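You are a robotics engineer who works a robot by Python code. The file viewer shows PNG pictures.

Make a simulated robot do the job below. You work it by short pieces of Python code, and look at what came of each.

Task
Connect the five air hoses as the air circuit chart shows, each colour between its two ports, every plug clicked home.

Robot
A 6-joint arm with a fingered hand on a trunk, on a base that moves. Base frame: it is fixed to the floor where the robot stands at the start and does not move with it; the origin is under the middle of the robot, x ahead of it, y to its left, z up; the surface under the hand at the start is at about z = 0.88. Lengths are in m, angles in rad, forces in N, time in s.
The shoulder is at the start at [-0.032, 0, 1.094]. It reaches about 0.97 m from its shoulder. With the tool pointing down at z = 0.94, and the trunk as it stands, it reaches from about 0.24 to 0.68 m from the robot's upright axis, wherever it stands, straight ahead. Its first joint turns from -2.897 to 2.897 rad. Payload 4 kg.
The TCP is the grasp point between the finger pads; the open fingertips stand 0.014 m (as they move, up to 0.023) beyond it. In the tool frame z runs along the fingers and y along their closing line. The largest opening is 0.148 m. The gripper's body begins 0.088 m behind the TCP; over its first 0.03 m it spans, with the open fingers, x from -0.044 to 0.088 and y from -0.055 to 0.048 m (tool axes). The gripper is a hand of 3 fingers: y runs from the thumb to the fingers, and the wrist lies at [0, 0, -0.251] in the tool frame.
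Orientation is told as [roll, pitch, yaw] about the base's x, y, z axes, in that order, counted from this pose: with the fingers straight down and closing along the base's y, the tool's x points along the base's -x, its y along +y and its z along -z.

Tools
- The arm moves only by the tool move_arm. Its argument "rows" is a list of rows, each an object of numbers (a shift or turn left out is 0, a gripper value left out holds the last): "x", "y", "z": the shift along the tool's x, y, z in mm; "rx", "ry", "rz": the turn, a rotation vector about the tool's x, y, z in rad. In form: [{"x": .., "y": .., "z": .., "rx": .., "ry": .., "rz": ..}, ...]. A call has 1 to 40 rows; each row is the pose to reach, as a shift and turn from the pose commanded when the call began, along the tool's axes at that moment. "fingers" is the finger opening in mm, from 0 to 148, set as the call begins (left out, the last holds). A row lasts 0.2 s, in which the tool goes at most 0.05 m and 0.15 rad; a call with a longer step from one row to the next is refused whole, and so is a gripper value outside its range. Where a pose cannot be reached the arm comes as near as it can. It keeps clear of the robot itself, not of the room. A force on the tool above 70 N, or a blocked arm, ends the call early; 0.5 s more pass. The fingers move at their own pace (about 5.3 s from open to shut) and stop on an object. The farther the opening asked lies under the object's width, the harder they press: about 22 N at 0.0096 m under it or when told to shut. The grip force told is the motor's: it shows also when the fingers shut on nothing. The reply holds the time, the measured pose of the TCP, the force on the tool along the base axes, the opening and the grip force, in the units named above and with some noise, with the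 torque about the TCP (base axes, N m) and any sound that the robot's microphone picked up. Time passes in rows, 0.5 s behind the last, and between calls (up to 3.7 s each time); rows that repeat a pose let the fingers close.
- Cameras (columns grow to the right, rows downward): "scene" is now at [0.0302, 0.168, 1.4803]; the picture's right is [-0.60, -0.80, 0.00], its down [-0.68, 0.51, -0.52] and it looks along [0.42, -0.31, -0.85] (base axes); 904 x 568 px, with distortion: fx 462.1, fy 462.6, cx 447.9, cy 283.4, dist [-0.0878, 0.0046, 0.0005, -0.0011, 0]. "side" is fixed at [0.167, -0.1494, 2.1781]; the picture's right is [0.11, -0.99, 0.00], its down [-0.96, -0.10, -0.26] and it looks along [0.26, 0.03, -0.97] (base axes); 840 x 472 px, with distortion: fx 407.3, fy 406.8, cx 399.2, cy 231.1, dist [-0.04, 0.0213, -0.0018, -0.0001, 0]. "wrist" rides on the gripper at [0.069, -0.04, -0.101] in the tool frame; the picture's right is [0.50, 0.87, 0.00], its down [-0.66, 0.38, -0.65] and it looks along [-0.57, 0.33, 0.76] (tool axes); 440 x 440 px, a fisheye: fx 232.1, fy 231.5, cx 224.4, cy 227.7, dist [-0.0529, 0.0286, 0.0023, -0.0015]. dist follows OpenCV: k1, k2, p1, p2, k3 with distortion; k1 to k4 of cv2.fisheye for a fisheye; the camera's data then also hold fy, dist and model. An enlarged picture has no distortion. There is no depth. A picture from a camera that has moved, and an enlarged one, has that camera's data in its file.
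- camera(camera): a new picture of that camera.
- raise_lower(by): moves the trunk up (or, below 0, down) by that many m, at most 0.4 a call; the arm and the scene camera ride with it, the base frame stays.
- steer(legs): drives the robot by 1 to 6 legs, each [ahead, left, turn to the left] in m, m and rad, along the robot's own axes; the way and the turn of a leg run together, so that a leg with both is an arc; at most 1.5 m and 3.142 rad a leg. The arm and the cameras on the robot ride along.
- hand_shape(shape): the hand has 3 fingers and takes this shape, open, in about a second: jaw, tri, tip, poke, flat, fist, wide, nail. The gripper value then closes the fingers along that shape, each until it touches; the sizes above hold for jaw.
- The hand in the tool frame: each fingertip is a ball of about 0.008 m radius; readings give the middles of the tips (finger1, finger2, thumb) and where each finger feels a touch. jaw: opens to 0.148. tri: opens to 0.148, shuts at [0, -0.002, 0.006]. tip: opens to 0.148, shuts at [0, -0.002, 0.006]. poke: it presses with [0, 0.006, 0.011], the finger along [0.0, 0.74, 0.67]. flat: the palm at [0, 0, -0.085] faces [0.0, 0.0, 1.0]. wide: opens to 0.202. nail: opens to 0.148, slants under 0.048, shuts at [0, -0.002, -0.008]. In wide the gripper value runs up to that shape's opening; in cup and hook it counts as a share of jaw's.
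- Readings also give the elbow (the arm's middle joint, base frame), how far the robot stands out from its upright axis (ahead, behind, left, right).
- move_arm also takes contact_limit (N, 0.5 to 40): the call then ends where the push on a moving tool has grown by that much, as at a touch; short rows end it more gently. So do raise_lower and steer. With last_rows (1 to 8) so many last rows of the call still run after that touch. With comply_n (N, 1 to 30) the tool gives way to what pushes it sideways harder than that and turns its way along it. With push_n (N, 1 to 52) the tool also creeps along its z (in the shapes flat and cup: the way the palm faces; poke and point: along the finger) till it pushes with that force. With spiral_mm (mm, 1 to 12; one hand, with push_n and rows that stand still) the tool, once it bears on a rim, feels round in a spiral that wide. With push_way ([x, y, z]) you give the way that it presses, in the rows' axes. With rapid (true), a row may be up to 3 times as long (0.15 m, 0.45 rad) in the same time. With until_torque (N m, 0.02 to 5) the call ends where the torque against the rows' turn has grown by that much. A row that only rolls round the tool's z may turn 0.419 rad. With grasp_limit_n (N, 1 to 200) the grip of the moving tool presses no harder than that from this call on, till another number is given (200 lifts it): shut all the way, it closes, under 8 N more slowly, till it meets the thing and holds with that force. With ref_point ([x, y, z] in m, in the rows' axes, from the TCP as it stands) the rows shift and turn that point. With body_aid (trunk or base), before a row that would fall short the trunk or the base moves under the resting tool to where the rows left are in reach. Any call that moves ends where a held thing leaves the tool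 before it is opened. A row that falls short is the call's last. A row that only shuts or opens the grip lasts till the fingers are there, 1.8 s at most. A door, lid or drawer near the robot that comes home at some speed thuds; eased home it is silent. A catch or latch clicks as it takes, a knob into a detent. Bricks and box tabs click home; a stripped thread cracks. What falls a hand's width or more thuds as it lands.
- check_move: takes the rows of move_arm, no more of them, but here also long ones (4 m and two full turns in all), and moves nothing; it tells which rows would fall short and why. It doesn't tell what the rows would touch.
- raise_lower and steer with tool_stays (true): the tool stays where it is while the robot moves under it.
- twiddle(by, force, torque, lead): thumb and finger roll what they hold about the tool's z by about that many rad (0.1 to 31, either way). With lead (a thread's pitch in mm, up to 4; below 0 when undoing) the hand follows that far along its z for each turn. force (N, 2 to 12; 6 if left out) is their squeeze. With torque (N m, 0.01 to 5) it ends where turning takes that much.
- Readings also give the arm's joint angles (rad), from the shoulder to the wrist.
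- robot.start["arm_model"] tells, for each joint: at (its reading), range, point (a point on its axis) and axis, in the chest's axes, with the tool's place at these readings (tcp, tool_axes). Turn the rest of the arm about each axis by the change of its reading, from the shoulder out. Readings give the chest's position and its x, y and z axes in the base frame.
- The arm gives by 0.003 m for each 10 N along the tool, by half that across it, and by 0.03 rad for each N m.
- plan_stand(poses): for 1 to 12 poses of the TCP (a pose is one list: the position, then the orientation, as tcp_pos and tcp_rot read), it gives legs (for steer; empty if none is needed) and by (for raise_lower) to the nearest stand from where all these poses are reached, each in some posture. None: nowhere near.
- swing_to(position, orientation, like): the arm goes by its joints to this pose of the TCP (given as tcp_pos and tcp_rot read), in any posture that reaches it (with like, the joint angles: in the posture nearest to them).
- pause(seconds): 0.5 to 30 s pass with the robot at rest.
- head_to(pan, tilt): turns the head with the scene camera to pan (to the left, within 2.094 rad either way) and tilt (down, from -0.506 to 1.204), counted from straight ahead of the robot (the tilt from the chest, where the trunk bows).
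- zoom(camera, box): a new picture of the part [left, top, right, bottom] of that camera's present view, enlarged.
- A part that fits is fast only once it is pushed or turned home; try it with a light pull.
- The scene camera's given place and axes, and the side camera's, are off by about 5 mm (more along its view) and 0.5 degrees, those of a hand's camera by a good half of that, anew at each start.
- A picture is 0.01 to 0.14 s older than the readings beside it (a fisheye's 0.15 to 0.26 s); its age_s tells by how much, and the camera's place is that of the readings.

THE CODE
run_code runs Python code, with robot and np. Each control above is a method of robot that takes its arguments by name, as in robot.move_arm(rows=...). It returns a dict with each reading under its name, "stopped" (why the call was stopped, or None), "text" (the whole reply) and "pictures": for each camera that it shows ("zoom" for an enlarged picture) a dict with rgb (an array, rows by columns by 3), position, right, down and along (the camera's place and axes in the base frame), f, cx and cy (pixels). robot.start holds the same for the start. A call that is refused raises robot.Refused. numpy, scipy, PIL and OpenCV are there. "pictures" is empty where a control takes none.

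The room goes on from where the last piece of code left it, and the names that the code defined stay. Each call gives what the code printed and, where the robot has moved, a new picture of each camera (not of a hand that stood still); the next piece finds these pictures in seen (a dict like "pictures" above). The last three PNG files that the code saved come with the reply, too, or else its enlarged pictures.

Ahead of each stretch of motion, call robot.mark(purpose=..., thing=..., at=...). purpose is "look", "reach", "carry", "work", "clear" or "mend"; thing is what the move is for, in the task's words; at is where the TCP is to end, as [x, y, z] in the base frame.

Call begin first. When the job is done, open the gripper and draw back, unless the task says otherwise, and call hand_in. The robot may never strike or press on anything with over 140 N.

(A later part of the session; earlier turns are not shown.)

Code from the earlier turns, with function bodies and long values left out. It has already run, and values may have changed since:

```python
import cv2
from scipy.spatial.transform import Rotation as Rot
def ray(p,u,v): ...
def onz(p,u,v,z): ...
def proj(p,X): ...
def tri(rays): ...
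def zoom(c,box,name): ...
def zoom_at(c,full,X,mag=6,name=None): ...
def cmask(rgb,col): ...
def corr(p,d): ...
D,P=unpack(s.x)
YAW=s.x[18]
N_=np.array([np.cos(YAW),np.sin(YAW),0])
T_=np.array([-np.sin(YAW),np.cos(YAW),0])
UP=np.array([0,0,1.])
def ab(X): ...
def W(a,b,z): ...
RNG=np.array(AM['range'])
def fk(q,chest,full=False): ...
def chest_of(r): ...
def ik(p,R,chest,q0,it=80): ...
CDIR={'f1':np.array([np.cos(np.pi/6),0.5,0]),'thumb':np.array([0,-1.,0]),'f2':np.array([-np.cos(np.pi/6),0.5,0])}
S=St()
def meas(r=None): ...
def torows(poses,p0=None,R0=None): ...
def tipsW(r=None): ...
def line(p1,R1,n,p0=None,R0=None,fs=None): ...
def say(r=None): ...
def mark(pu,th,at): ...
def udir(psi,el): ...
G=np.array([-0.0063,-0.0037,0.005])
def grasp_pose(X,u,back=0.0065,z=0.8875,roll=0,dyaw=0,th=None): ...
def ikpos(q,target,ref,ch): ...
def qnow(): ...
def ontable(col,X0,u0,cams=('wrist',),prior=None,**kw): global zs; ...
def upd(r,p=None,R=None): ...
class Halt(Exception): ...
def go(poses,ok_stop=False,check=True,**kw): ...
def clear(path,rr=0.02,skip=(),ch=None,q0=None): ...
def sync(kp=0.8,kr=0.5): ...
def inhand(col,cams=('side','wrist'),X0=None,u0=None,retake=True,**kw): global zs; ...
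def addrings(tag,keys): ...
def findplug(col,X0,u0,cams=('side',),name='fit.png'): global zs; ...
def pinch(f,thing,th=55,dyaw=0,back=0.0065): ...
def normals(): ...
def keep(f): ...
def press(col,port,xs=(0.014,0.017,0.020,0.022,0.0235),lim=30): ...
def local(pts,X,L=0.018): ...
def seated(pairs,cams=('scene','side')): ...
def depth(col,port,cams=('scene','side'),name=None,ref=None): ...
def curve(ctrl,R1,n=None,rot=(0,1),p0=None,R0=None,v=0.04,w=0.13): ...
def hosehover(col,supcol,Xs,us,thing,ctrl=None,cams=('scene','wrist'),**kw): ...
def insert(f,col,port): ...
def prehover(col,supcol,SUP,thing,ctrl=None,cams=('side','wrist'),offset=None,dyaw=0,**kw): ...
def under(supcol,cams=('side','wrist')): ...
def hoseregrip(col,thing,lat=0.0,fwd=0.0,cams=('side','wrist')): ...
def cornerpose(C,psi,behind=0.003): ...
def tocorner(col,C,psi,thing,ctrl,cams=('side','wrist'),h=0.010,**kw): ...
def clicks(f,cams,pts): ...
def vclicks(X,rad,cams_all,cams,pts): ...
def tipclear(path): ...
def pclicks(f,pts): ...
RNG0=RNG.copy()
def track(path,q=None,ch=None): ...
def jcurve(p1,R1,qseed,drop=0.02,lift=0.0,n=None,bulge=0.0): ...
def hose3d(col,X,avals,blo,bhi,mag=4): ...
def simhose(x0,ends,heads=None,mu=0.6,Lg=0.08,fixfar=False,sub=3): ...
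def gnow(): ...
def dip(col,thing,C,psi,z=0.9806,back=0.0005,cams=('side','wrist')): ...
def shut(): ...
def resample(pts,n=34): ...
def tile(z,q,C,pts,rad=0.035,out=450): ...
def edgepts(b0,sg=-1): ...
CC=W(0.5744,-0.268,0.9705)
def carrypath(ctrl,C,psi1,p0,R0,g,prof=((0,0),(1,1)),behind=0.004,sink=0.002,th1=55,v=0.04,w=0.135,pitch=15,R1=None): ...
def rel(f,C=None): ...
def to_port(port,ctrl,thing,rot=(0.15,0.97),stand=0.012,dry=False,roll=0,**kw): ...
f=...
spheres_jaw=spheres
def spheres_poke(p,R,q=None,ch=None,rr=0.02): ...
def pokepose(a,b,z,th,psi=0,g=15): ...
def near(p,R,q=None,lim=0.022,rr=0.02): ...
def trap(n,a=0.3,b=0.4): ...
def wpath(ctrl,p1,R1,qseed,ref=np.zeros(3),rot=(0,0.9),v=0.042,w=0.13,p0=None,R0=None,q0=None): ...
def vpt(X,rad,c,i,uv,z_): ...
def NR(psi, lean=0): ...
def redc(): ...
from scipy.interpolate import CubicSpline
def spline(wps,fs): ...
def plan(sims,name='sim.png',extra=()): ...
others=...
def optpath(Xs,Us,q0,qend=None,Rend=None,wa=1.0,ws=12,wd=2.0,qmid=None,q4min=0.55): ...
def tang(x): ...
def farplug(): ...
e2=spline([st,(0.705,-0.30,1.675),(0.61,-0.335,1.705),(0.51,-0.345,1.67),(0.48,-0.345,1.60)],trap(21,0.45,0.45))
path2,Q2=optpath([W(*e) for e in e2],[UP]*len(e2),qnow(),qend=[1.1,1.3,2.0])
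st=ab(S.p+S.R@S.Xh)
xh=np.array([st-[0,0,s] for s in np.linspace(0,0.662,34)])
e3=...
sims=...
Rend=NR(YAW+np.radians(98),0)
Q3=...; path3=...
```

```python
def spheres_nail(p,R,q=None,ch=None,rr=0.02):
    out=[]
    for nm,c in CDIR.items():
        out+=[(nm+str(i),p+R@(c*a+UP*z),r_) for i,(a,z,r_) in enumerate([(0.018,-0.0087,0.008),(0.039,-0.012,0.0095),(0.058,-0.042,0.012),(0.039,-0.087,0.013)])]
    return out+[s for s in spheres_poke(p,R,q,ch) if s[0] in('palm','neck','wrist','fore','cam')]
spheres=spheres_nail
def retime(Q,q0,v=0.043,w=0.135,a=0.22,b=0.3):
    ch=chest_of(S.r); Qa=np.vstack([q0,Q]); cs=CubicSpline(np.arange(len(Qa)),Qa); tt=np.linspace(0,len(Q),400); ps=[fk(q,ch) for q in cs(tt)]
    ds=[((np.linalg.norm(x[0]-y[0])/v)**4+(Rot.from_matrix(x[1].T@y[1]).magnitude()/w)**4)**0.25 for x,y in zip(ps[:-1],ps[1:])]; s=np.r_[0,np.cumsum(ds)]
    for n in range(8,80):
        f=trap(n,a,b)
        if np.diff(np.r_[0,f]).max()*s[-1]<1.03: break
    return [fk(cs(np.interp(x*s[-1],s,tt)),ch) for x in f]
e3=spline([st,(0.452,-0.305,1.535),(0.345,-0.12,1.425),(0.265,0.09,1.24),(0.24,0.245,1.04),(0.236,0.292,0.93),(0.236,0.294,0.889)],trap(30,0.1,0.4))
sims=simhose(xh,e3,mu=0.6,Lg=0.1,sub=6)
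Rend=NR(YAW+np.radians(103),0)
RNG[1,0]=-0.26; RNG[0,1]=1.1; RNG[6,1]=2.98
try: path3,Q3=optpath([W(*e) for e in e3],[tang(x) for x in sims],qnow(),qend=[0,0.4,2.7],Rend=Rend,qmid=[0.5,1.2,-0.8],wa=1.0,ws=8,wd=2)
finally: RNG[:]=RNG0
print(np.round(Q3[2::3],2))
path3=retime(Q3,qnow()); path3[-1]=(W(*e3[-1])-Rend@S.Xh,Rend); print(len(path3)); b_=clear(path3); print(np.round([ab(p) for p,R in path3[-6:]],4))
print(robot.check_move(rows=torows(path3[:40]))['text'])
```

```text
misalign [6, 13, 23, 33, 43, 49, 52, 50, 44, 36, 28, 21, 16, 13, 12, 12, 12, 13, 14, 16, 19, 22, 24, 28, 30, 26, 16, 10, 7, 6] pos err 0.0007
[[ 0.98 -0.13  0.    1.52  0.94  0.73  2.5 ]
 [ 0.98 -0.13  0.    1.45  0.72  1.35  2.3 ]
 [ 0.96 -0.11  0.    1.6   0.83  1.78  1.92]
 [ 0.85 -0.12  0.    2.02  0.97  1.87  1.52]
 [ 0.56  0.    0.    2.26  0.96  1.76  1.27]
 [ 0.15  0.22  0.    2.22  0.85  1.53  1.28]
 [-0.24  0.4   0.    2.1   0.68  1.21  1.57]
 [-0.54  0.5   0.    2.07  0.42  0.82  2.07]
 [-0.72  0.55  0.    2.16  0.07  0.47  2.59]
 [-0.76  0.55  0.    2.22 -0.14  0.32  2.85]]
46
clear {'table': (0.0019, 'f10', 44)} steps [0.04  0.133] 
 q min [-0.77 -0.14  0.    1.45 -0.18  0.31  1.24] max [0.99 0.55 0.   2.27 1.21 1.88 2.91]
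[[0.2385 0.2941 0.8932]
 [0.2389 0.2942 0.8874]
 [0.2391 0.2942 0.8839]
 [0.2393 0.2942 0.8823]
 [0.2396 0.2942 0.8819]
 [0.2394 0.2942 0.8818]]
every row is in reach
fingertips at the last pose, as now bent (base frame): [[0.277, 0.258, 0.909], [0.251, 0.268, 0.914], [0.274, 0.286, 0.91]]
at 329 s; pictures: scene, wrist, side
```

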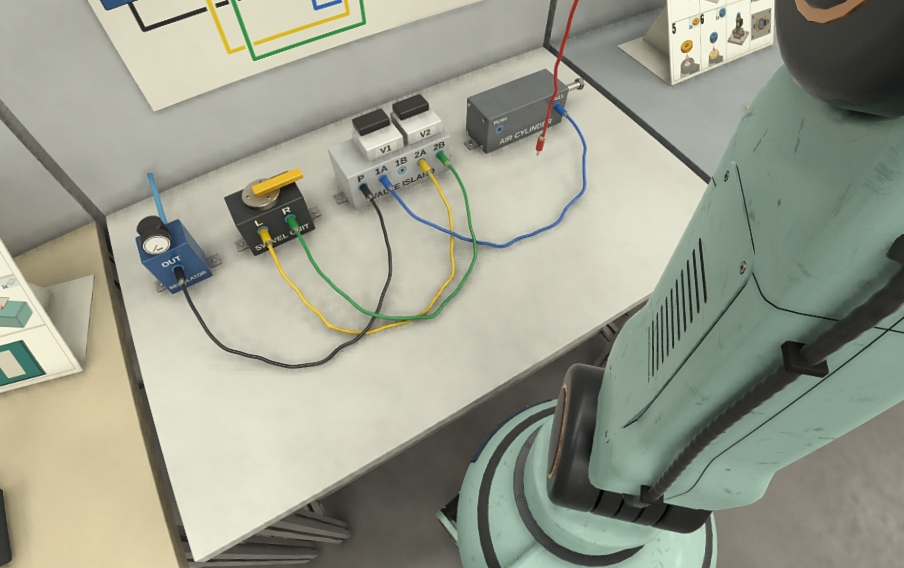

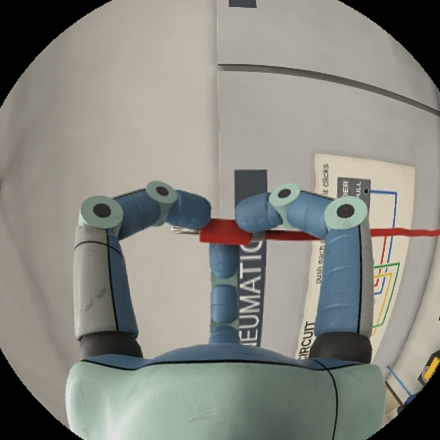

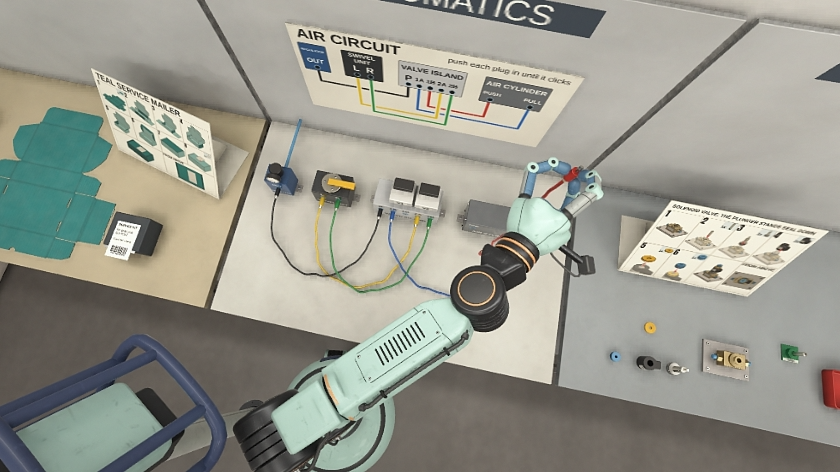

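```python
e3=spline([st,(0.456,-0.305,1.535),(0.365,-0.125,1.42),(0.275,0.09,1.24),(0.24,0.245,1.04),(0.236,0.292,0.93),(0.236,0.294,0.8895)],trap(30,0.1,0.4))
sims=simhose(xh,e3,mu=0.6,Lg=0.1,sub=6); print(np.round(sims[-1][[-1,-5,-17,5,0]],3).tolist())
RNG[1,0]=-0.34; RNG[0,1]=1.2; RNG[6,1]=2.98
try: path3,Q3=optpath([W(*e) for e in e3],[tang(x) for x in sims],qnow(),qend=[0,0.4,2.7],Rend=Rend,qmid=[0.6,1.2,-0.8],wa=1.0,ws=8,wd=2)
finally: RNG[:]=RNG0
mis=max(np.degrees(np.arccos(R@S.uh@tang(x))) for (p,R),x in zip(path3,sims))
path3=retime(Q3,qnow(),v=0.045,w=0.14,a=0.17,b=0.26); path3[-1]=(W(*e3[-1])-Rend@S.Xh,Rend); print(len(path3)); b_=clear(path3)
if len(path3)<=40 and mis<38:
    mark('carry','red hose',path3[-1][0]); r=go(path3); say(); print(redc()); zoom('side',[220,200,560,391],'s')
```

```text
[[0.465, -0.322, 0.883], [0.429, -0.25, 0.883], [0.331, -0.031, 0.883], [0.258, 0.197, 0.883], [0.236, 0.294, 0.89]]
misalign [4, 8, 12, 17, 22, 27, 30, 30, 27, 23, 18, 15, 12, 11, 11, 12, 12, 13, 14, 16, 19, 22, 24, 27, 30, 26, 16, 10, 7, 6] pos err 0.0007
39
clear {'table': (0.0024, 'f10', 37)} steps [0.041 0.135] 
 q min [-0.77 -0.2   0.    1.53 -0.18  0.32  1.23] max [1.09 0.55 0.   2.31 1.21 1.78 2.91]
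t: 337.5
tcp_pos: [0.2674, 0.2704, 0.8825]
tcp_rot: [0.004, -0.001, 2.744]
contact_force: [0.3, -0.4, 0.1]
wrist_torque: [-0.02, -0.03, 0.02]
width: 0.0198
gripper_force: 5.9
fingertips: [[0.0138, 0.0077, -0.0105], [-0.0162, 0.0081, -0.009], [-0.0006, -0.0171, -0.0098]]
touch: [[0.0067, 0.0099, -0.0089], [-0.0105, 0.0055, -0.0075], [-0.004, -0.0133, -0.0077]]
joint angles: [-0.77, 0.546, 0.0, 2.218, -0.169, 0.326, 2.897]
tips ab [[0.2503, 0.2842, 0.893], [0.2215, 0.2926, 0.8915], [0.2438, 0.3121, 0.8922]]
(203.62, 133.77)
at 337 s; pictures: scene, wrist, side, s.png
```

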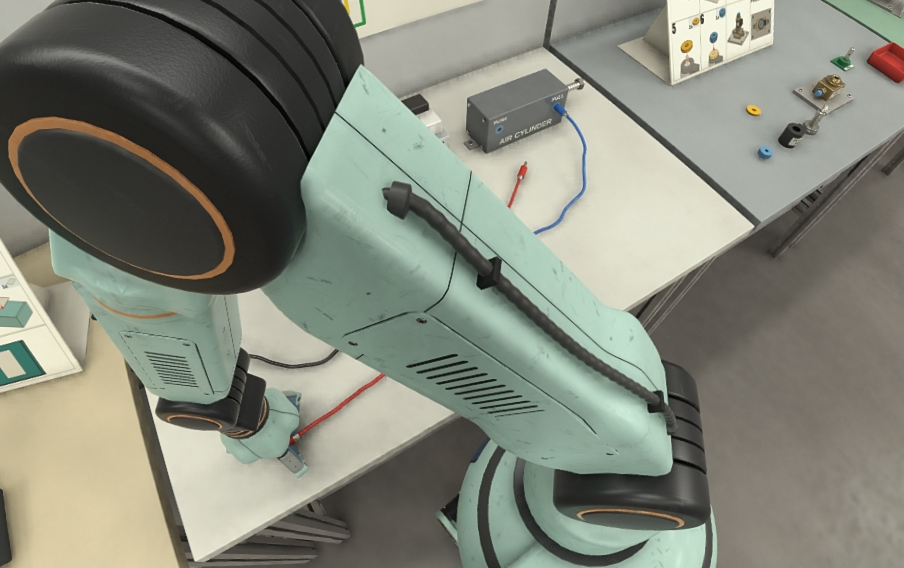

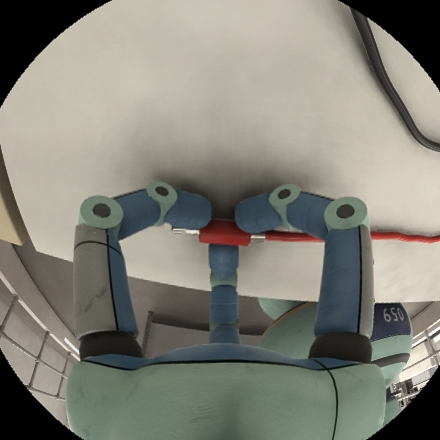

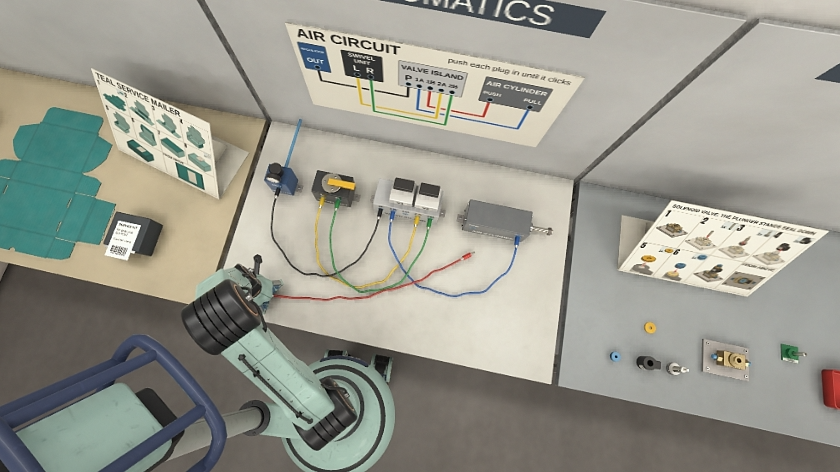

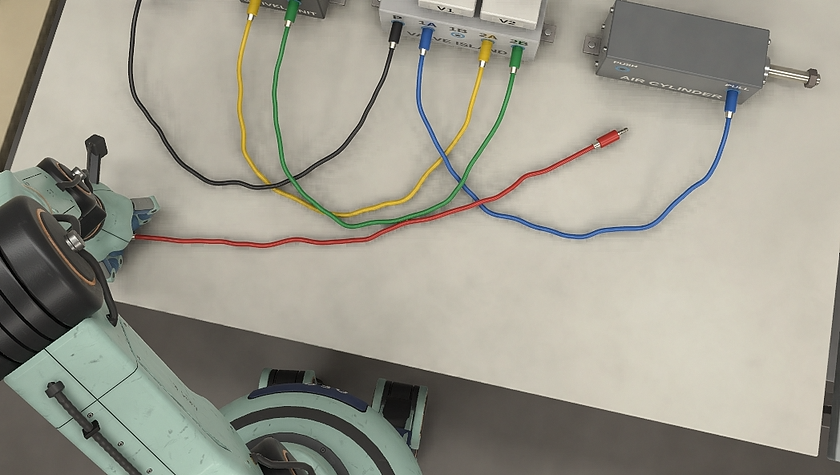

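```python
r=go(line(S.p-0.003*UP,S.R,1,fs=[1])); print(r['contact_force'])
p1=S.p+0.075*UP+0.02*N_
mark('clear','red hose',p1)
r=go([(S.p,S.R)]*2+line(p1,S.R,5,fs=[0.03,0.17,0.5,0.85,1]),fingers=60); print(r['contact_force'],r['width'])
spheres=spheres_jaw
q=corr(robot.camera(camera='side')['pictures']['side'],D['side'])
RF=findplug('red',onz(q,466,256,0.8872),udir(YAW-np.radians(55),0),cams=('side','scene'),name='fit0.png')
th_='red hose, first plug'
pg,Rg=grasp_pose(RF['X'],RF['u'],back=0.007,z=0.8880,th=np.radians(55)); mark('reach',th_,pg)
r=robot.hand_shape(shape='jaw'); upd(r,S.p,S.R); sync()
path=wpath([W(0.32,0.22,1.06),W(0.47,-0.10,1.08),W(0.47,-0.29,1.02),pg+0.06*UP],pg+0.012*UP,Rg,[0.45,0.7,0,2.25,0.6,-0.85,1.0],rot=(0,0.9))
print(len(path)); b_=clear(path); print(robot.check_move(rows=torows(path))['text'])
```

```text
[-0.3, -0.7, -1.0]
[-0.1, -0.3, -0.3] 0.0606
on table [ 0.4908 -0.2999  0.8872] [ 0.6272 -0.7789  0.0075] [ 0.0001  0.0001  0.     -0.    ] [51, 0]
sync mm [0.4 1.6 1.1] [ 0.001 -0.002  0.001]
25
clear {'table': (0.0082, 'thumb0', 24)} steps [0.041 0.101] 
 q min [-0.74 -0.03  0.    2.16 -0.1  -0.82  0.98] max [0.44 0.76 0.   2.57 0.6  0.52 2.79]
would fall short: row 10, 11, 12, 13 (row 10: joint 3 at its end (1 is at the shoulder); short by 0.01 m and 0.035 rad; another posture of the arm reaches the last pose; with body_aid the robot looks for a place from which the rows are in reach)
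fingertips at the last pose, as now bent (base frame): [[0.484, -0.384, 0.971], [0.386, -0.364, 0.871], [0.504, -0.287, 0.871]]
at 342 s; pictures: scene, wrist, side, fit0.png
```

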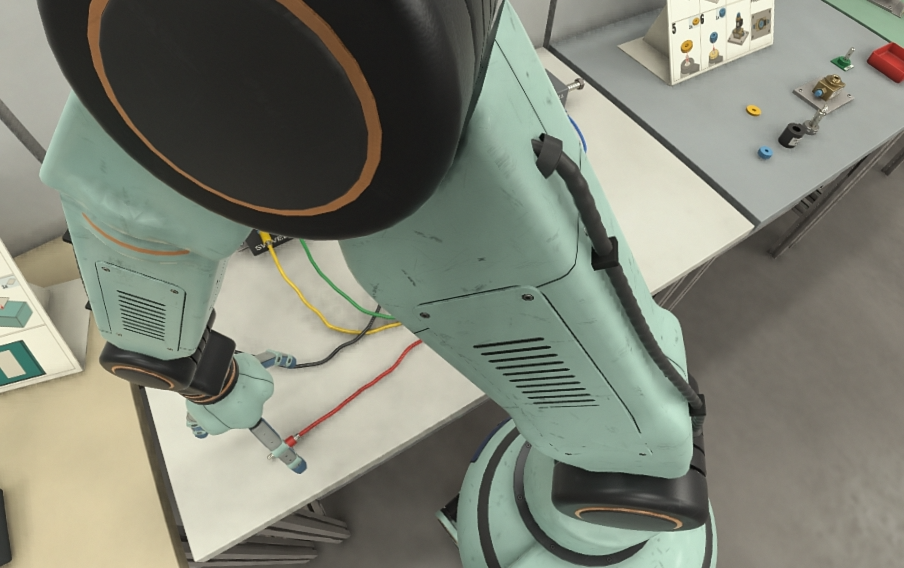

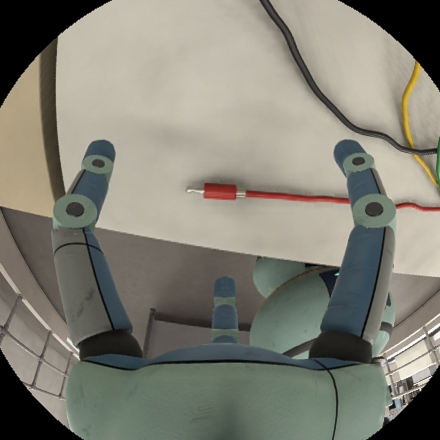

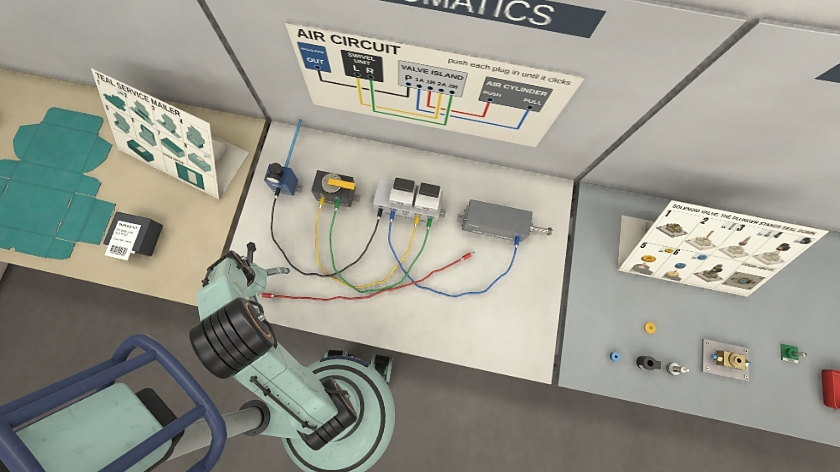

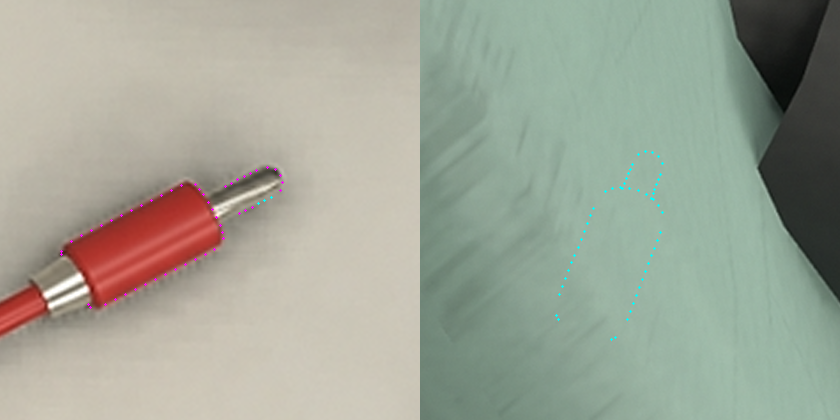

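```python
path=jcurve(pg+0.012*UP,Rg,[0.45,0.7,0,2.25,0.6,-0.85,1.0],drop=0.05,bulge=0.085,n=28); b_=clear(path)
low=[]
for i,(p,R) in enumerate(path):
    rr=(max(0.024,0.148-0.026*0.2*i)+0.016)/2; sp=[s for s in spheres(p,R,rr=rr)]; k=min(sp,key=lambda s:s[1][2]-s[2]); low.append(np.r_[ab(k[1])[:2],k[1][2]-k[2]]); 
    bb=near(p,R,lim=0.015,rr=rr)
    if bb: print(i,bb)
print(np.round(low[::2],3))
print(robot.check_move(rows=torows(path))['text'])
```

```text
clear {'valve': (0.0196, 'thumb0', 17), 'V12': (0.0296, 'f10', 16), 'table': (0.0082, 'thumb0', 27)} steps [0.048 0.094] 
 q min [-0.74  0.29  0.    2.16 -2.54  0.07  2.23] max [0.44 0.76 0.   2.2  0.05 0.81 3.  ]
17 {'valve:thumb0': 0.013}
26 {'table:thumb0': 0.01, 'table:thumb1': 0.013, 'table:f20': 0.01, 'table:f21': 0.013}
27 {'table:thumb0': 0.008, 'table:thumb1': 0.011, 'table:f20': 0.008, 'table:f21': 0.011}
[[ 0.318  0.235  0.941]
 [ 0.202  0.275  0.945]
 [ 0.236  0.268  0.951]
 [ 0.284  0.252  0.96 ]
 [ 0.341  0.22   0.968]
 [ 0.402  0.168  0.973]
 [ 0.456  0.095  0.972]
 [ 0.495  0.006  0.967]
 [ 0.511 -0.089  0.958]
 [ 0.508 -0.175  0.949]
 [ 0.493 -0.244  0.941]
 [ 0.478 -0.288  0.924]
 [ 0.473 -0.305  0.905]
 [ 0.472 -0.305  0.891]]
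would fall short: row 15, 16, 17, 18, 19, 20, 21, 22, 23, 24, 25, 26, 27, 28 (row 15: joint 6 at its end (1 is at the shoulder); short by 0.048 m and 0.105 rad; another posture of the arm reaches the last pose; with body_aid the robot looks for a place from which the rows are in reach)
fingertips at the last pose, as now bent (base frame): [[0.484, -0.384, 0.971], [0.386, -0.364, 0.871], [0.504, -0.287, 0.871]]
at 342 s; pictures: scene, wrist, side
```

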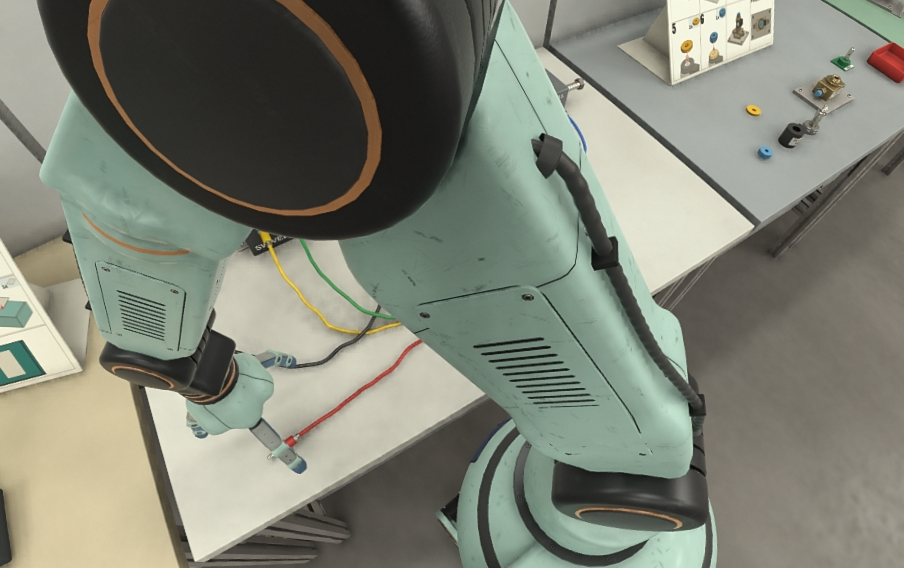

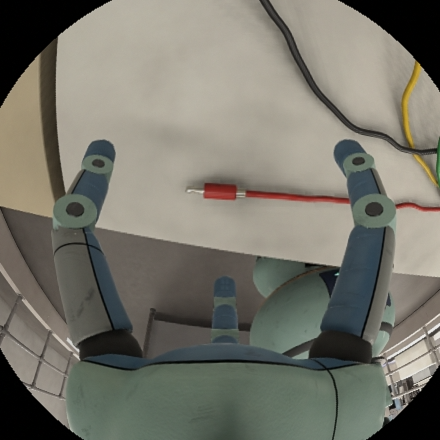

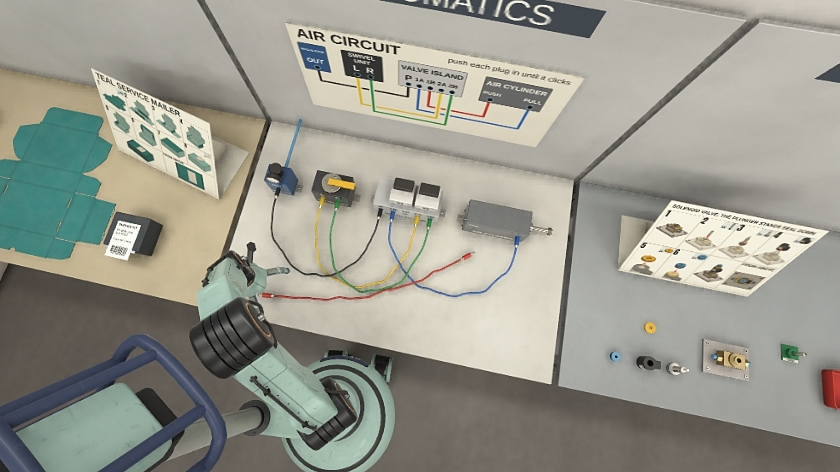

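```python
def jcurve2(p1,R1,qseed,n,drop=0.05,bulge=np.zeros(3)):
    ch=chest_of(S.r); q0=qnow(); q1,e=ik(p1+drop*UP,R1,ch,qseed); assert e<1e-4,e; out=[]
    for t in np.arange(1,n+1)/n:
        s=min(t/0.9,1); f=s*s*(3-2*s); q=q0+(q1-q0)*f; q=ikpos(q,fk(q,ch)[0]+bulge*np.sin(np.pi*f),np.zeros(3),ch); p,R=fk(q,ch)
        g=np.clip((t-0.72)/0.28,0,1); g=g*g*(3-2*g); out.append((p-drop*g*UP,R))
    out[-1]=(p1,R1); return out
path=jcurve2(pg+0.012*UP,Rg,[0.45,0.7,0,2.25,0.6,-0.85,1.0],30,bulge=0.09*UP-0.025*N_); b_=clear(path)
low=[]
for i,(p,R) in enumerate(path):
    rr=(max(0.024,0.148-0.026*0.2*i)+0.016)/2; k=min(spheres(p,R,rr=rr),key=lambda s:s[1][2]-s[2]); low.append(np.r_[ab(k[1])[:2],k[1][2]-k[2]])
    assert not [k for k in near(p,R,lim=0.015,rr=rr) if not k.startswith('table')]
assert all(l[2]>0.945 for l in low if l[1]>-0.2 and l[0]>0.4)
mark('reach',th_,pg); r=go(path,fingers=24); say(); sync()
FG=ontable('red',RF['X'],RF['u'],('wrist',))
```

```text
clear {'table': (0.0082, 'thumb0', 29)} steps [0.045 0.089] 
 q min [-0.74  0.21  0.    2.16 -0.1  -0.82  0.95] max [0.44 0.76 0.   2.34 0.62 0.52 2.79]
t: 348.4
tcp_pos: [0.4545, -0.341, 0.9078]
tcp_rot: [0.612, 0.787, 2.932]
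contact_force: [0.2, -0.1, 0.0]
wrist_torque: [0.0, -0.01, 0.01]
width: 0.0248
gripper_force: 0.1
fingertips: [[0.0172, 0.0097, 0.0063], [-0.016, 0.0095, 0.0062], [-0.0006, -0.0206, 0.0059]]
joint angles: [0.442, 0.756, 0.0, 2.162, 0.595, -0.81, 0.983]
tips ab [[0.4965, -0.3071, 0.9203], [0.4733, -0.3043, 0.8967], [0.4988, -0.2822, 0.8956]]
sync mm [-0.4  0.2 -1.1] [ 0.004 -0.004  0.003]
on table [ 0.4919 -0.3009  0.8872] [ 0.6432 -0.7656  0.007 ] [ 0. -0.] [37]
at 348 s; pictures: scene, wrist, side, fit.png
```

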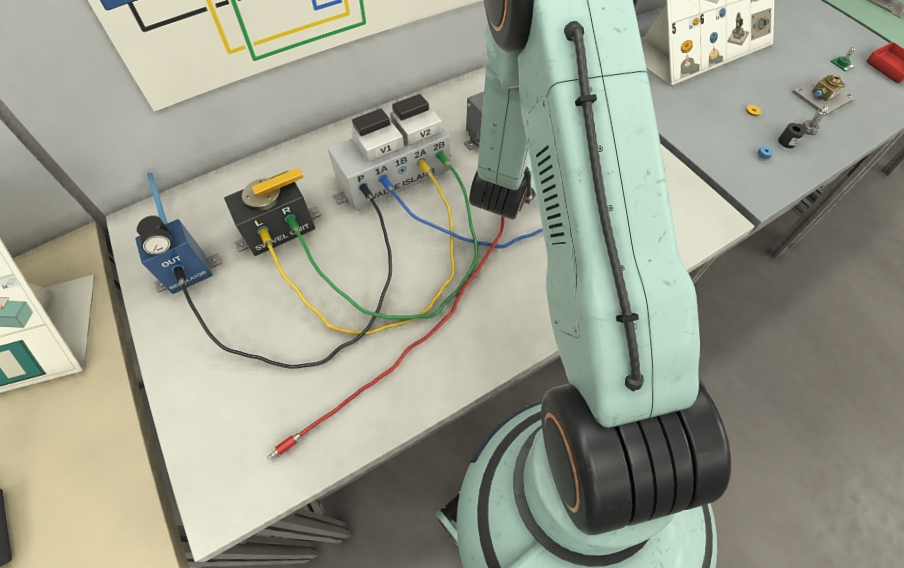

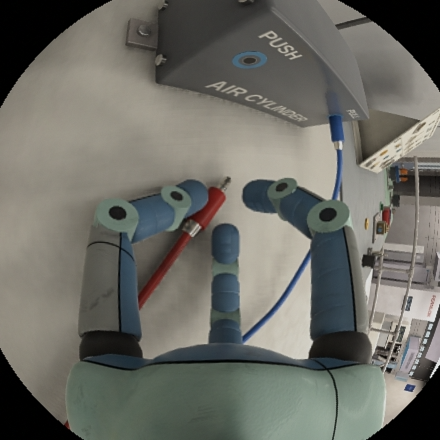

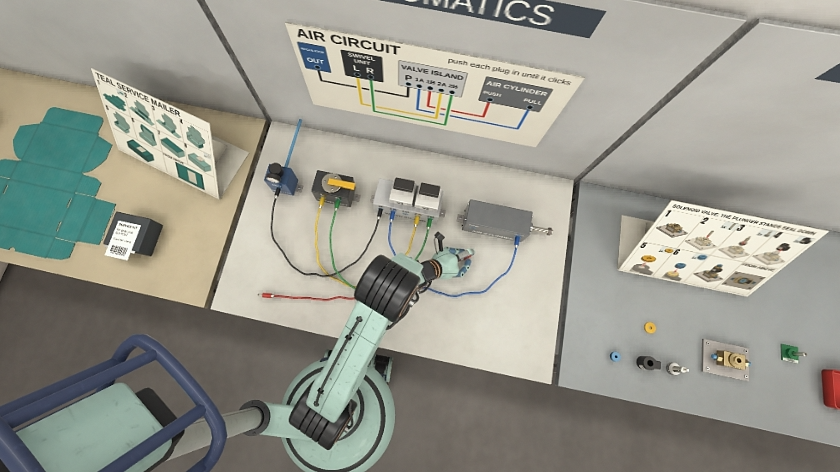

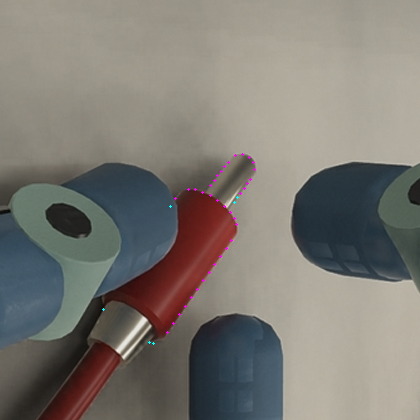

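```python
gctrl=[W(0.492,-0.292,0.95),W(0.51,-0.27,1.01),W(0.55,-0.255,1.0)]; gprof=((0,0),(0.5,0.6),(1,1))
pinch(FG,th_,55,0,back=0.0052); normals()
path=carrypath(gctrl,CC,YAW-np.radians(42),S.p,S.R,gnow(),gprof,v=0.03); assert tipclear(path[1:-4])>3
mark('carry',th_,path[-1][0]); r=go(path); say(); normals(); S.C=CC
f=inhand('red',('side','wrist'),X0=CC+0.008*UP+0.003*udir(YAW-0.7,0),u0=udir(YAW-np.radians(42),0.2),marks=[CC]); rel(f); print(ab(S.p))
```

```text
down [-0.3, 1.4, 5.5] [[0.5001, -0.3087, 0.9121], [0.4763, -0.3072, 0.8895], [0.5002, -0.285, 0.889]]
t: 350.5
tcp_pos: [0.458, -0.3432, 0.8983]
tcp_rot: [0.625, 0.792, 2.962]
contact_force: [-0.1, 0.6, 0.4]
mean force: [0.15, 0.99, 2.76]
wrist_torque: [0.05, 0.01, -0.01]
width: 0.0122
gripper_force: 2.8
fingertips: [[0.0083, 0.0049, 0.0037], [-0.013, 0.0091, 0.0065], [-0.0002, -0.0134, 0.0056]]
touch: [-, [-0.011, 0.0034, 0.0072], [-0.0039, -0.01, 0.0082]]
joint angles: [0.449, 0.789, 0.0, 2.15, 0.557, -0.833, 0.997]
tips ab [[0.4951, -0.3028, 0.9041], [0.4797, -0.3066, 0.8891], [0.499, -0.2893, 0.8895]]
contact elevations [None, -13, -29] AB dist 0.0259 C r 0.0096
plug clearance mm [np.float64(26.3), np.float64(49.8), np.float64(39.8), np.float64(32.6), np.float64(25.9), np.float64(18.3), np.float64(13.5), np.float64(9.2)]
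t: 352.4
tcp_pos: [0.5418, -0.3159, 0.9964]
tcp_rot: [0.949, 0.953, -2.935]
contact_force: [0.2, -0.4, -0.2]
wrist_torque: [-0.02, -0.01, -0.01]
width: 0.0108
gripper_force: 0.1
fingertips: [[0.0117, 0.0068, 0.0063], [-0.0121, 0.0069, 0.0056], [-0.0002, -0.0134, 0.0056]]
joint angles: [0.34, 0.698, 0.0, 2.1, 0.557, -0.981, 0.922]
stopped in row 9: the held thing left the tool; the commanded pose is now the measured one
tips ab [[0.5782, -0.2678, 1.007], [0.5645, -0.2716, 0.9879], [0.5803, -0.2542, 0.988]]
Traceback (most recent call last):
  File "code164", line 4, in <module>
    mark('carry',th_,path[-1][0]); r=go(path); say(); normals(); S.C=CC
                                     ~~^^^^^^
  File "code37", line 17, in go
    say(); raise Halt('stopped')
           ^^^^^^^^^^^^^^^^^^^^^
Halt: stopped
at 352 s; pictures: scene, wrist, side
```

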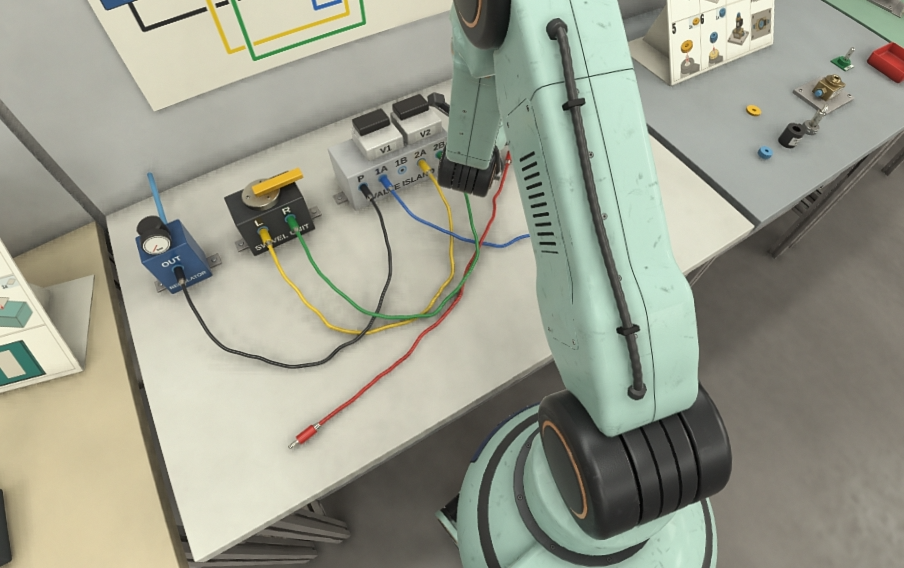

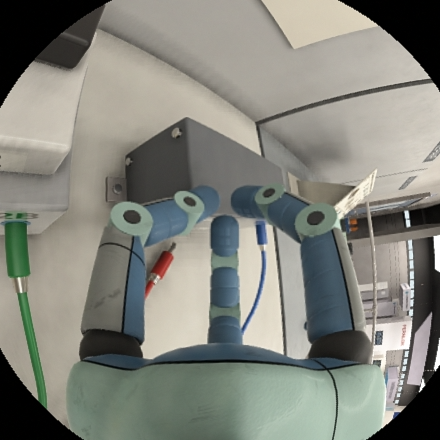

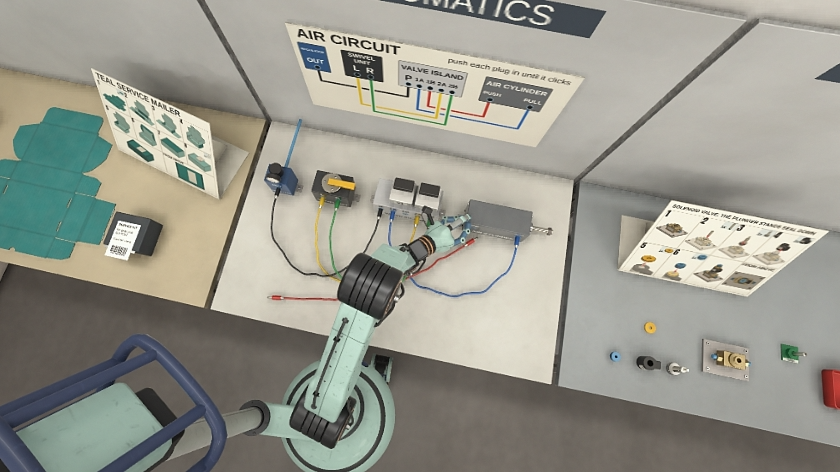

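```python
q=corr(seen['side'],D['side'])
RF=findplug('red',onz(q,470,243,0.8872),udir(YAW-np.radians(45),0),cams=('side',),name='fit0.png')
zoom('scene',[400,200,580,313],'s'); zoom('side',[380,200,540,290],'s2')
for l in S.log:
    if l.get('gripper_force',0)>2 and l.get('gripper_force',0)<4.5 and 'mean force' in l and l['tcp_pos'][2]<0.902:
        ft=np.array(l['fingertips']); t=tipsW(l); print(l['t'],l['width'],l['mean force'],l['contact_force'],'AB',round(np.linalg.norm(ft[1]-ft[2]),4),'Cr',round(np.linalg.norm(ft[0,:2]),4),'z',np.round([x[2] for x in t],4))
```

```text
on table [ 0.54   -0.303   0.8872] [ 0.6949 -0.7191  0.0035] [0.     0.0001] [50]
40.7 0.016 [-1.5, 0.31, 6.96] [-1.7, 0.0, 5.0] AB 0.0264 Cr 0.0116 z [0.9035 0.888  0.888 ]
70.5 0.0152 [1.16, 0.48, 4.29] [0.9, 0.2, 2.4] AB 0.0258 Cr 0.0115 z [0.905  0.8893 0.8888]
104.8 0.0137 [0.43, 0.13, 6.23] [0.2, 1.5, 3.9] AB 0.0252 Cr 0.0095 z [0.9025 0.89   0.8905]
132.4 0.0148 [-1.2, -0.56, 6.63] [-0.2, -0.2, 2.5] AB 0.0253 Cr 0.0129 z [0.9055 0.8903 0.8902]
139.3 0.015 [-0.39, 1.37, 9.07] [-1.4, 0.7, 8.4] AB 0.0267 Cr 0.014 z [0.907  0.8889 0.8892]
159.3 0.0153 [-1.86, -0.23, 8.0] [-1.3, -0.7, 3.6] AB 0.0264 Cr 0.0124 z [0.9048 0.8893 0.8906]
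187.6 0.0159 [1.47, 1.03, 6.57] [1.2, -0.2, 4.0] AB 0.0268 Cr 0.0152 z [0.9073 0.8881 0.8887]
227.9 0.0169 [-0.4, -0.4, 2.75] [-0.2, -0.8, 0.4] AB 0.0274 Cr 0.0127 z [0.9057 0.8885 0.8884]
252.4 0.0154 [0.98, -0.19, 4.34] [-0.4, -0.1, 1.5] AB 0.0266 Cr 0.0105 z [0.9042 0.8893 0.8897]
258.7 0.0142 [-1.96, 2.48, 10.04] [-2.5, 1.7, 6.9] AB 0.0271 Cr 0.0125 z [0.9051 0.8927 0.8884]
350.5 0.0122 [0.15, 0.99, 2.76] [-0.1, 0.6, 0.4] AB 0.0259 Cr 0.0096 z [0.9041 0.8891 0.8895]
at 352 s; pictures: fit0.png, s.png, s2.png
```

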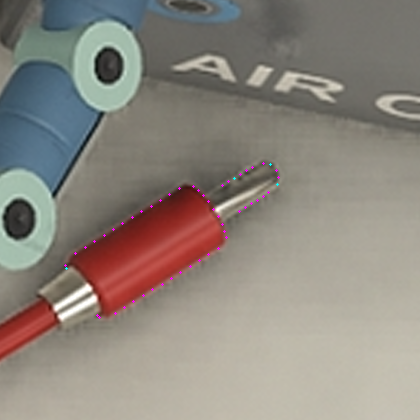

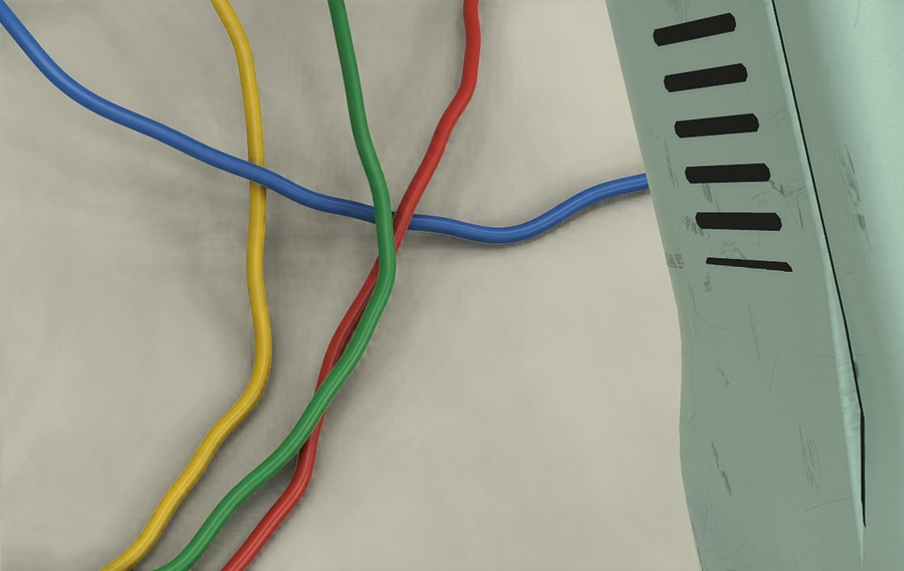

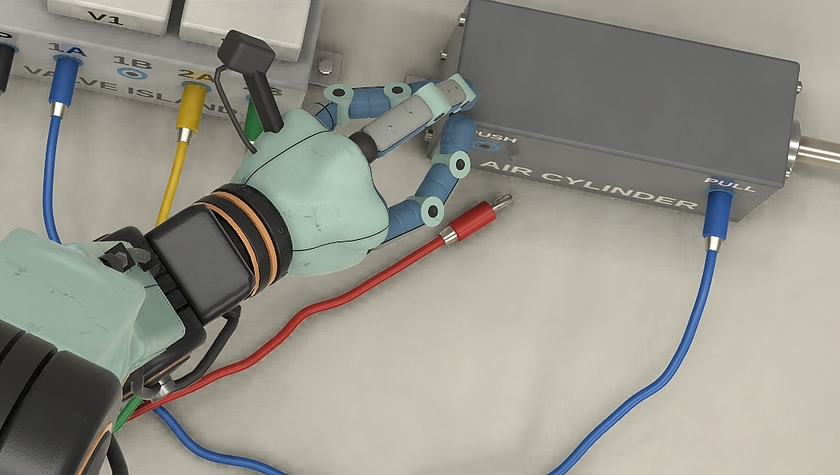

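```python
pg,Rg=grasp_pose(RF['X'],RF['u'],back=0.007,z=0.8880,th=np.radians(55))
path=curve([S.p-0.035*N_-0.01*T_,pg+0.06*UP-0.005*N_,pg+0.012*UP],Rg,n=12); b_=clear(path)
assert min(v[0] for k,v in b_.items() if k!='table')>0.005
mark('mend',th_,pg); r=go(path,fingers=24); say(); sync()
FG=ontable('red',RF['X'],RF['u'],('wrist',))
print(near(pg,Rg,lim=0.02))
```

```text
clear {'valve': (0.0145, 'thumb2', 0), 'V12': (0.0264, 'thumb2', 0), 'cyl': (0.0084, 'thumb0', 2), 'table': (0.0082, 'thumb0', 11)} steps [0.017 0.037] 
 q min [ 0.35  0.68  0.    2.04  0.48 -0.98  0.93] max [ 0.45  0.79  0.    2.15  0.55 -0.73  0.97]
t: 354.9
tcp_pos: [0.5024, -0.3491, 0.9087]
tcp_rot: [0.628, 0.79, 3.038]
contact_force: [0.5, -0.9, 0.0]
wrist_torque: [0.02, 0.01, -0.02]
width: 0.0227
gripper_force: 0.1
fingertips: [[0.0173, 0.0098, 0.0061], [-0.0172, 0.01, 0.0052], [0.0005, -0.0198, 0.0062]]
joint angles: [0.447, 0.789, 0.0, 2.042, 0.534, -0.74, 0.934]
tips ab [[0.546, -0.3092, 0.9216], [0.5211, -0.3088, 0.8977], [0.5467, -0.2853, 0.8973]]
sync mm [-0.6  0.4 -0.2] [-0.001  0.005 -0.005]
on table [ 0.5383 -0.3022  0.8872] [ 0.7046 -0.7096  0.0055] [ 0. -0.] [37]
{'cyl:f10': 0.019, 'cyl:thumb0': 0.019, 'table:thumb0': -0.004, 'table:thumb1': -0.001, 'table:thumb2': 0.008, 'table:f20': -0.004, 'table:f21': -0.001, 'table:f22': 0.008}
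at 355 s; pictures: scene, wrist, side, fit.png
```

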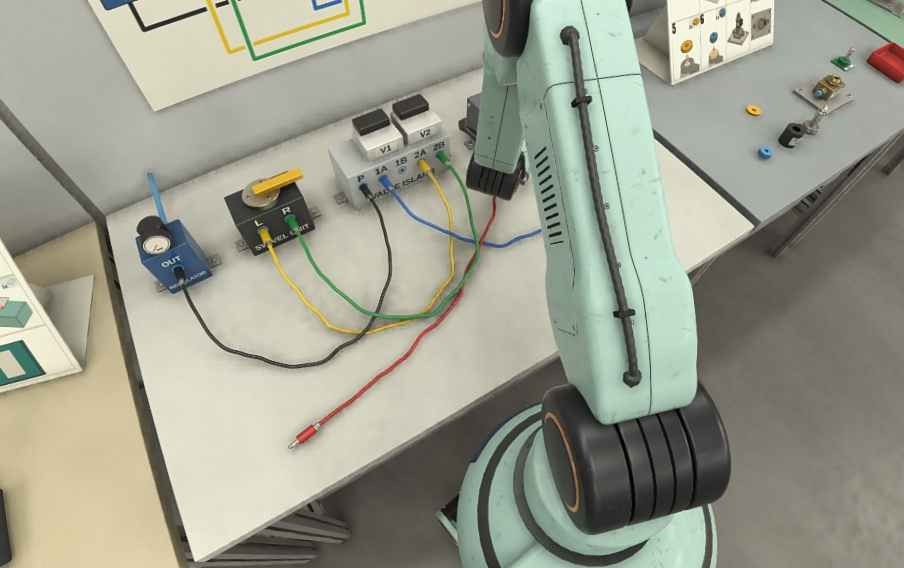

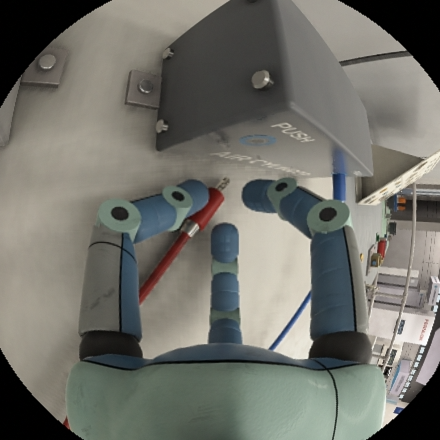

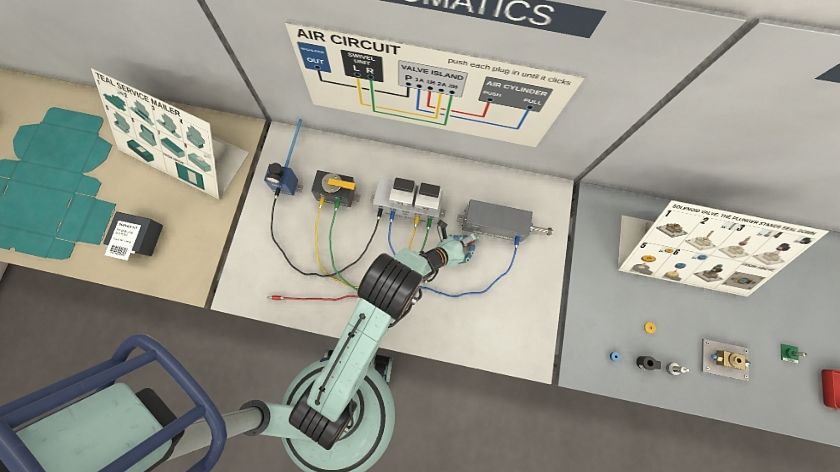

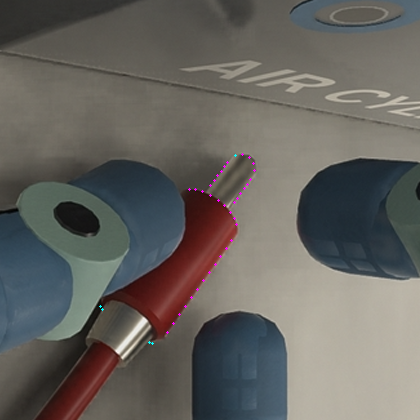

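```python
def pinch(f,thing,th=55,dyaw=0,back=0.0065,z=0.8872,more=0.0012):
    pg,Rg=grasp_pose(f['X'],f['u'],back=back,z=z,th=np.radians(th),dyaw=dyaw)
    mark('reach',thing,pg)
    r=go(line(pg,Rg,4,fs=[0.35,0.7,0.9,1])); print('down',r['contact_force'],[np.round(ab(t),4).tolist() for t in tipsW()])
    if not 2<r['contact_force'][2]<18: say(); raise Halt('table force')
    dz=np.clip((11-r['contact_force'][2])*0.0004,0,0.002)
    r=go([(S.p-dz*k*UP,S.R) for k in (0.3,0.7,1,1)],fingers=12,grasp_limit_n=3,check=False); say()
    if r['gripper_force']<1.5: raise Halt('no grip')
    uu=f['u']*[1,1,0]; S.uh=Rg.T@uu/np.linalg.norm(uu); S.Xh=G+(back+0.0007)*S.uh-0.0017*(Rg.T@UP)
FG={'X':0.5*(FG['X']+RF['X']),'u':FG['u']}
pinch(FG,th_,55,0,back=0.0052); normals()
gctrl=[W(0.522,-0.285,0.93),W(0.515,-0.262,0.99),W(0.55,-0.255,0.995)]
path=carrypath(gctrl,CC,YAW-np.radians(40),S.p,S.R,gnow(),gprof,v=0.022); tc=tipclear(path[1:-4]); b_=clear(path,rr=0.015)
if tc>3 and np.linalg.norm(S.r['fingertips'][0][:2])>0.0108:
    mark('carry',th_,path[-1][0]); r=go(path); say(); normals(); S.C=CC
    f=inhand('red',('side','wrist'),X0=CC+0.008*UP+0.003*udir(YAW-0.7,0),u0=udir(YAW-np.radians(40),0.2),marks=[CC]); rel(f); print(ab(S.p))
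```

```text
down [0.6, -0.3, 8.8] [[0.549, -0.3103, 0.9129], [0.5254, -0.3105, 0.8891], [0.5473, -0.287, 0.8906]]
t: 357.3
tcp_pos: [0.5042, -0.3494, 0.8968]
tcp_rot: [0.613, 0.79, 3.035]
contact_force: [0.6, 1.9, 4.3]
wrist_torque: [0.02, -0.05, 0.04]
width: 0.0159
gripper_force: 3.7
fingertips: [[0.0088, 0.0045, 0.0043], [-0.0124, 0.0092, 0.0045], [-0.0003, -0.0144, 0.005]]
touch: [-, [-0.0115, 0.0038, 0.0057], [-0.0038, -0.0118, 0.0104]]
joint angles: [0.454, 0.817, 0.0, 2.026, 0.501, -0.738, 0.96]
tips ab [[0.5431, -0.304, 0.9024], [0.5264, -0.3078, 0.8891], [0.5449, -0.289, 0.8879]]
contact elevations [None, -24, -41] AB dist 0.0265 C r 0.0099
plug clearance mm [np.float64(12.7), np.float64(16.7), np.float64(18.3), np.float64(17.4), np.float64(14.9), np.float64(17.4), np.float64(15.1), np.float64(14.1), np.float64(11.0), np.float64(8.0)]
clear {'valve': (0.0145, 'thumb2', 11), 'V12': (0.0291, 'thumb2', 14), 'cyl': (0.0029, 'f20', 14), 'table': (0.0009, 'thumb0', 0)} steps [0.02  0.105] 
 q min [ 0.36  0.62  0.    2.03  0.45 -1.08  0.8 ] max [ 0.45  0.81  0.    2.21  0.59 -0.57  1.02]
at 357 s; pictures: scene, wrist, side
```

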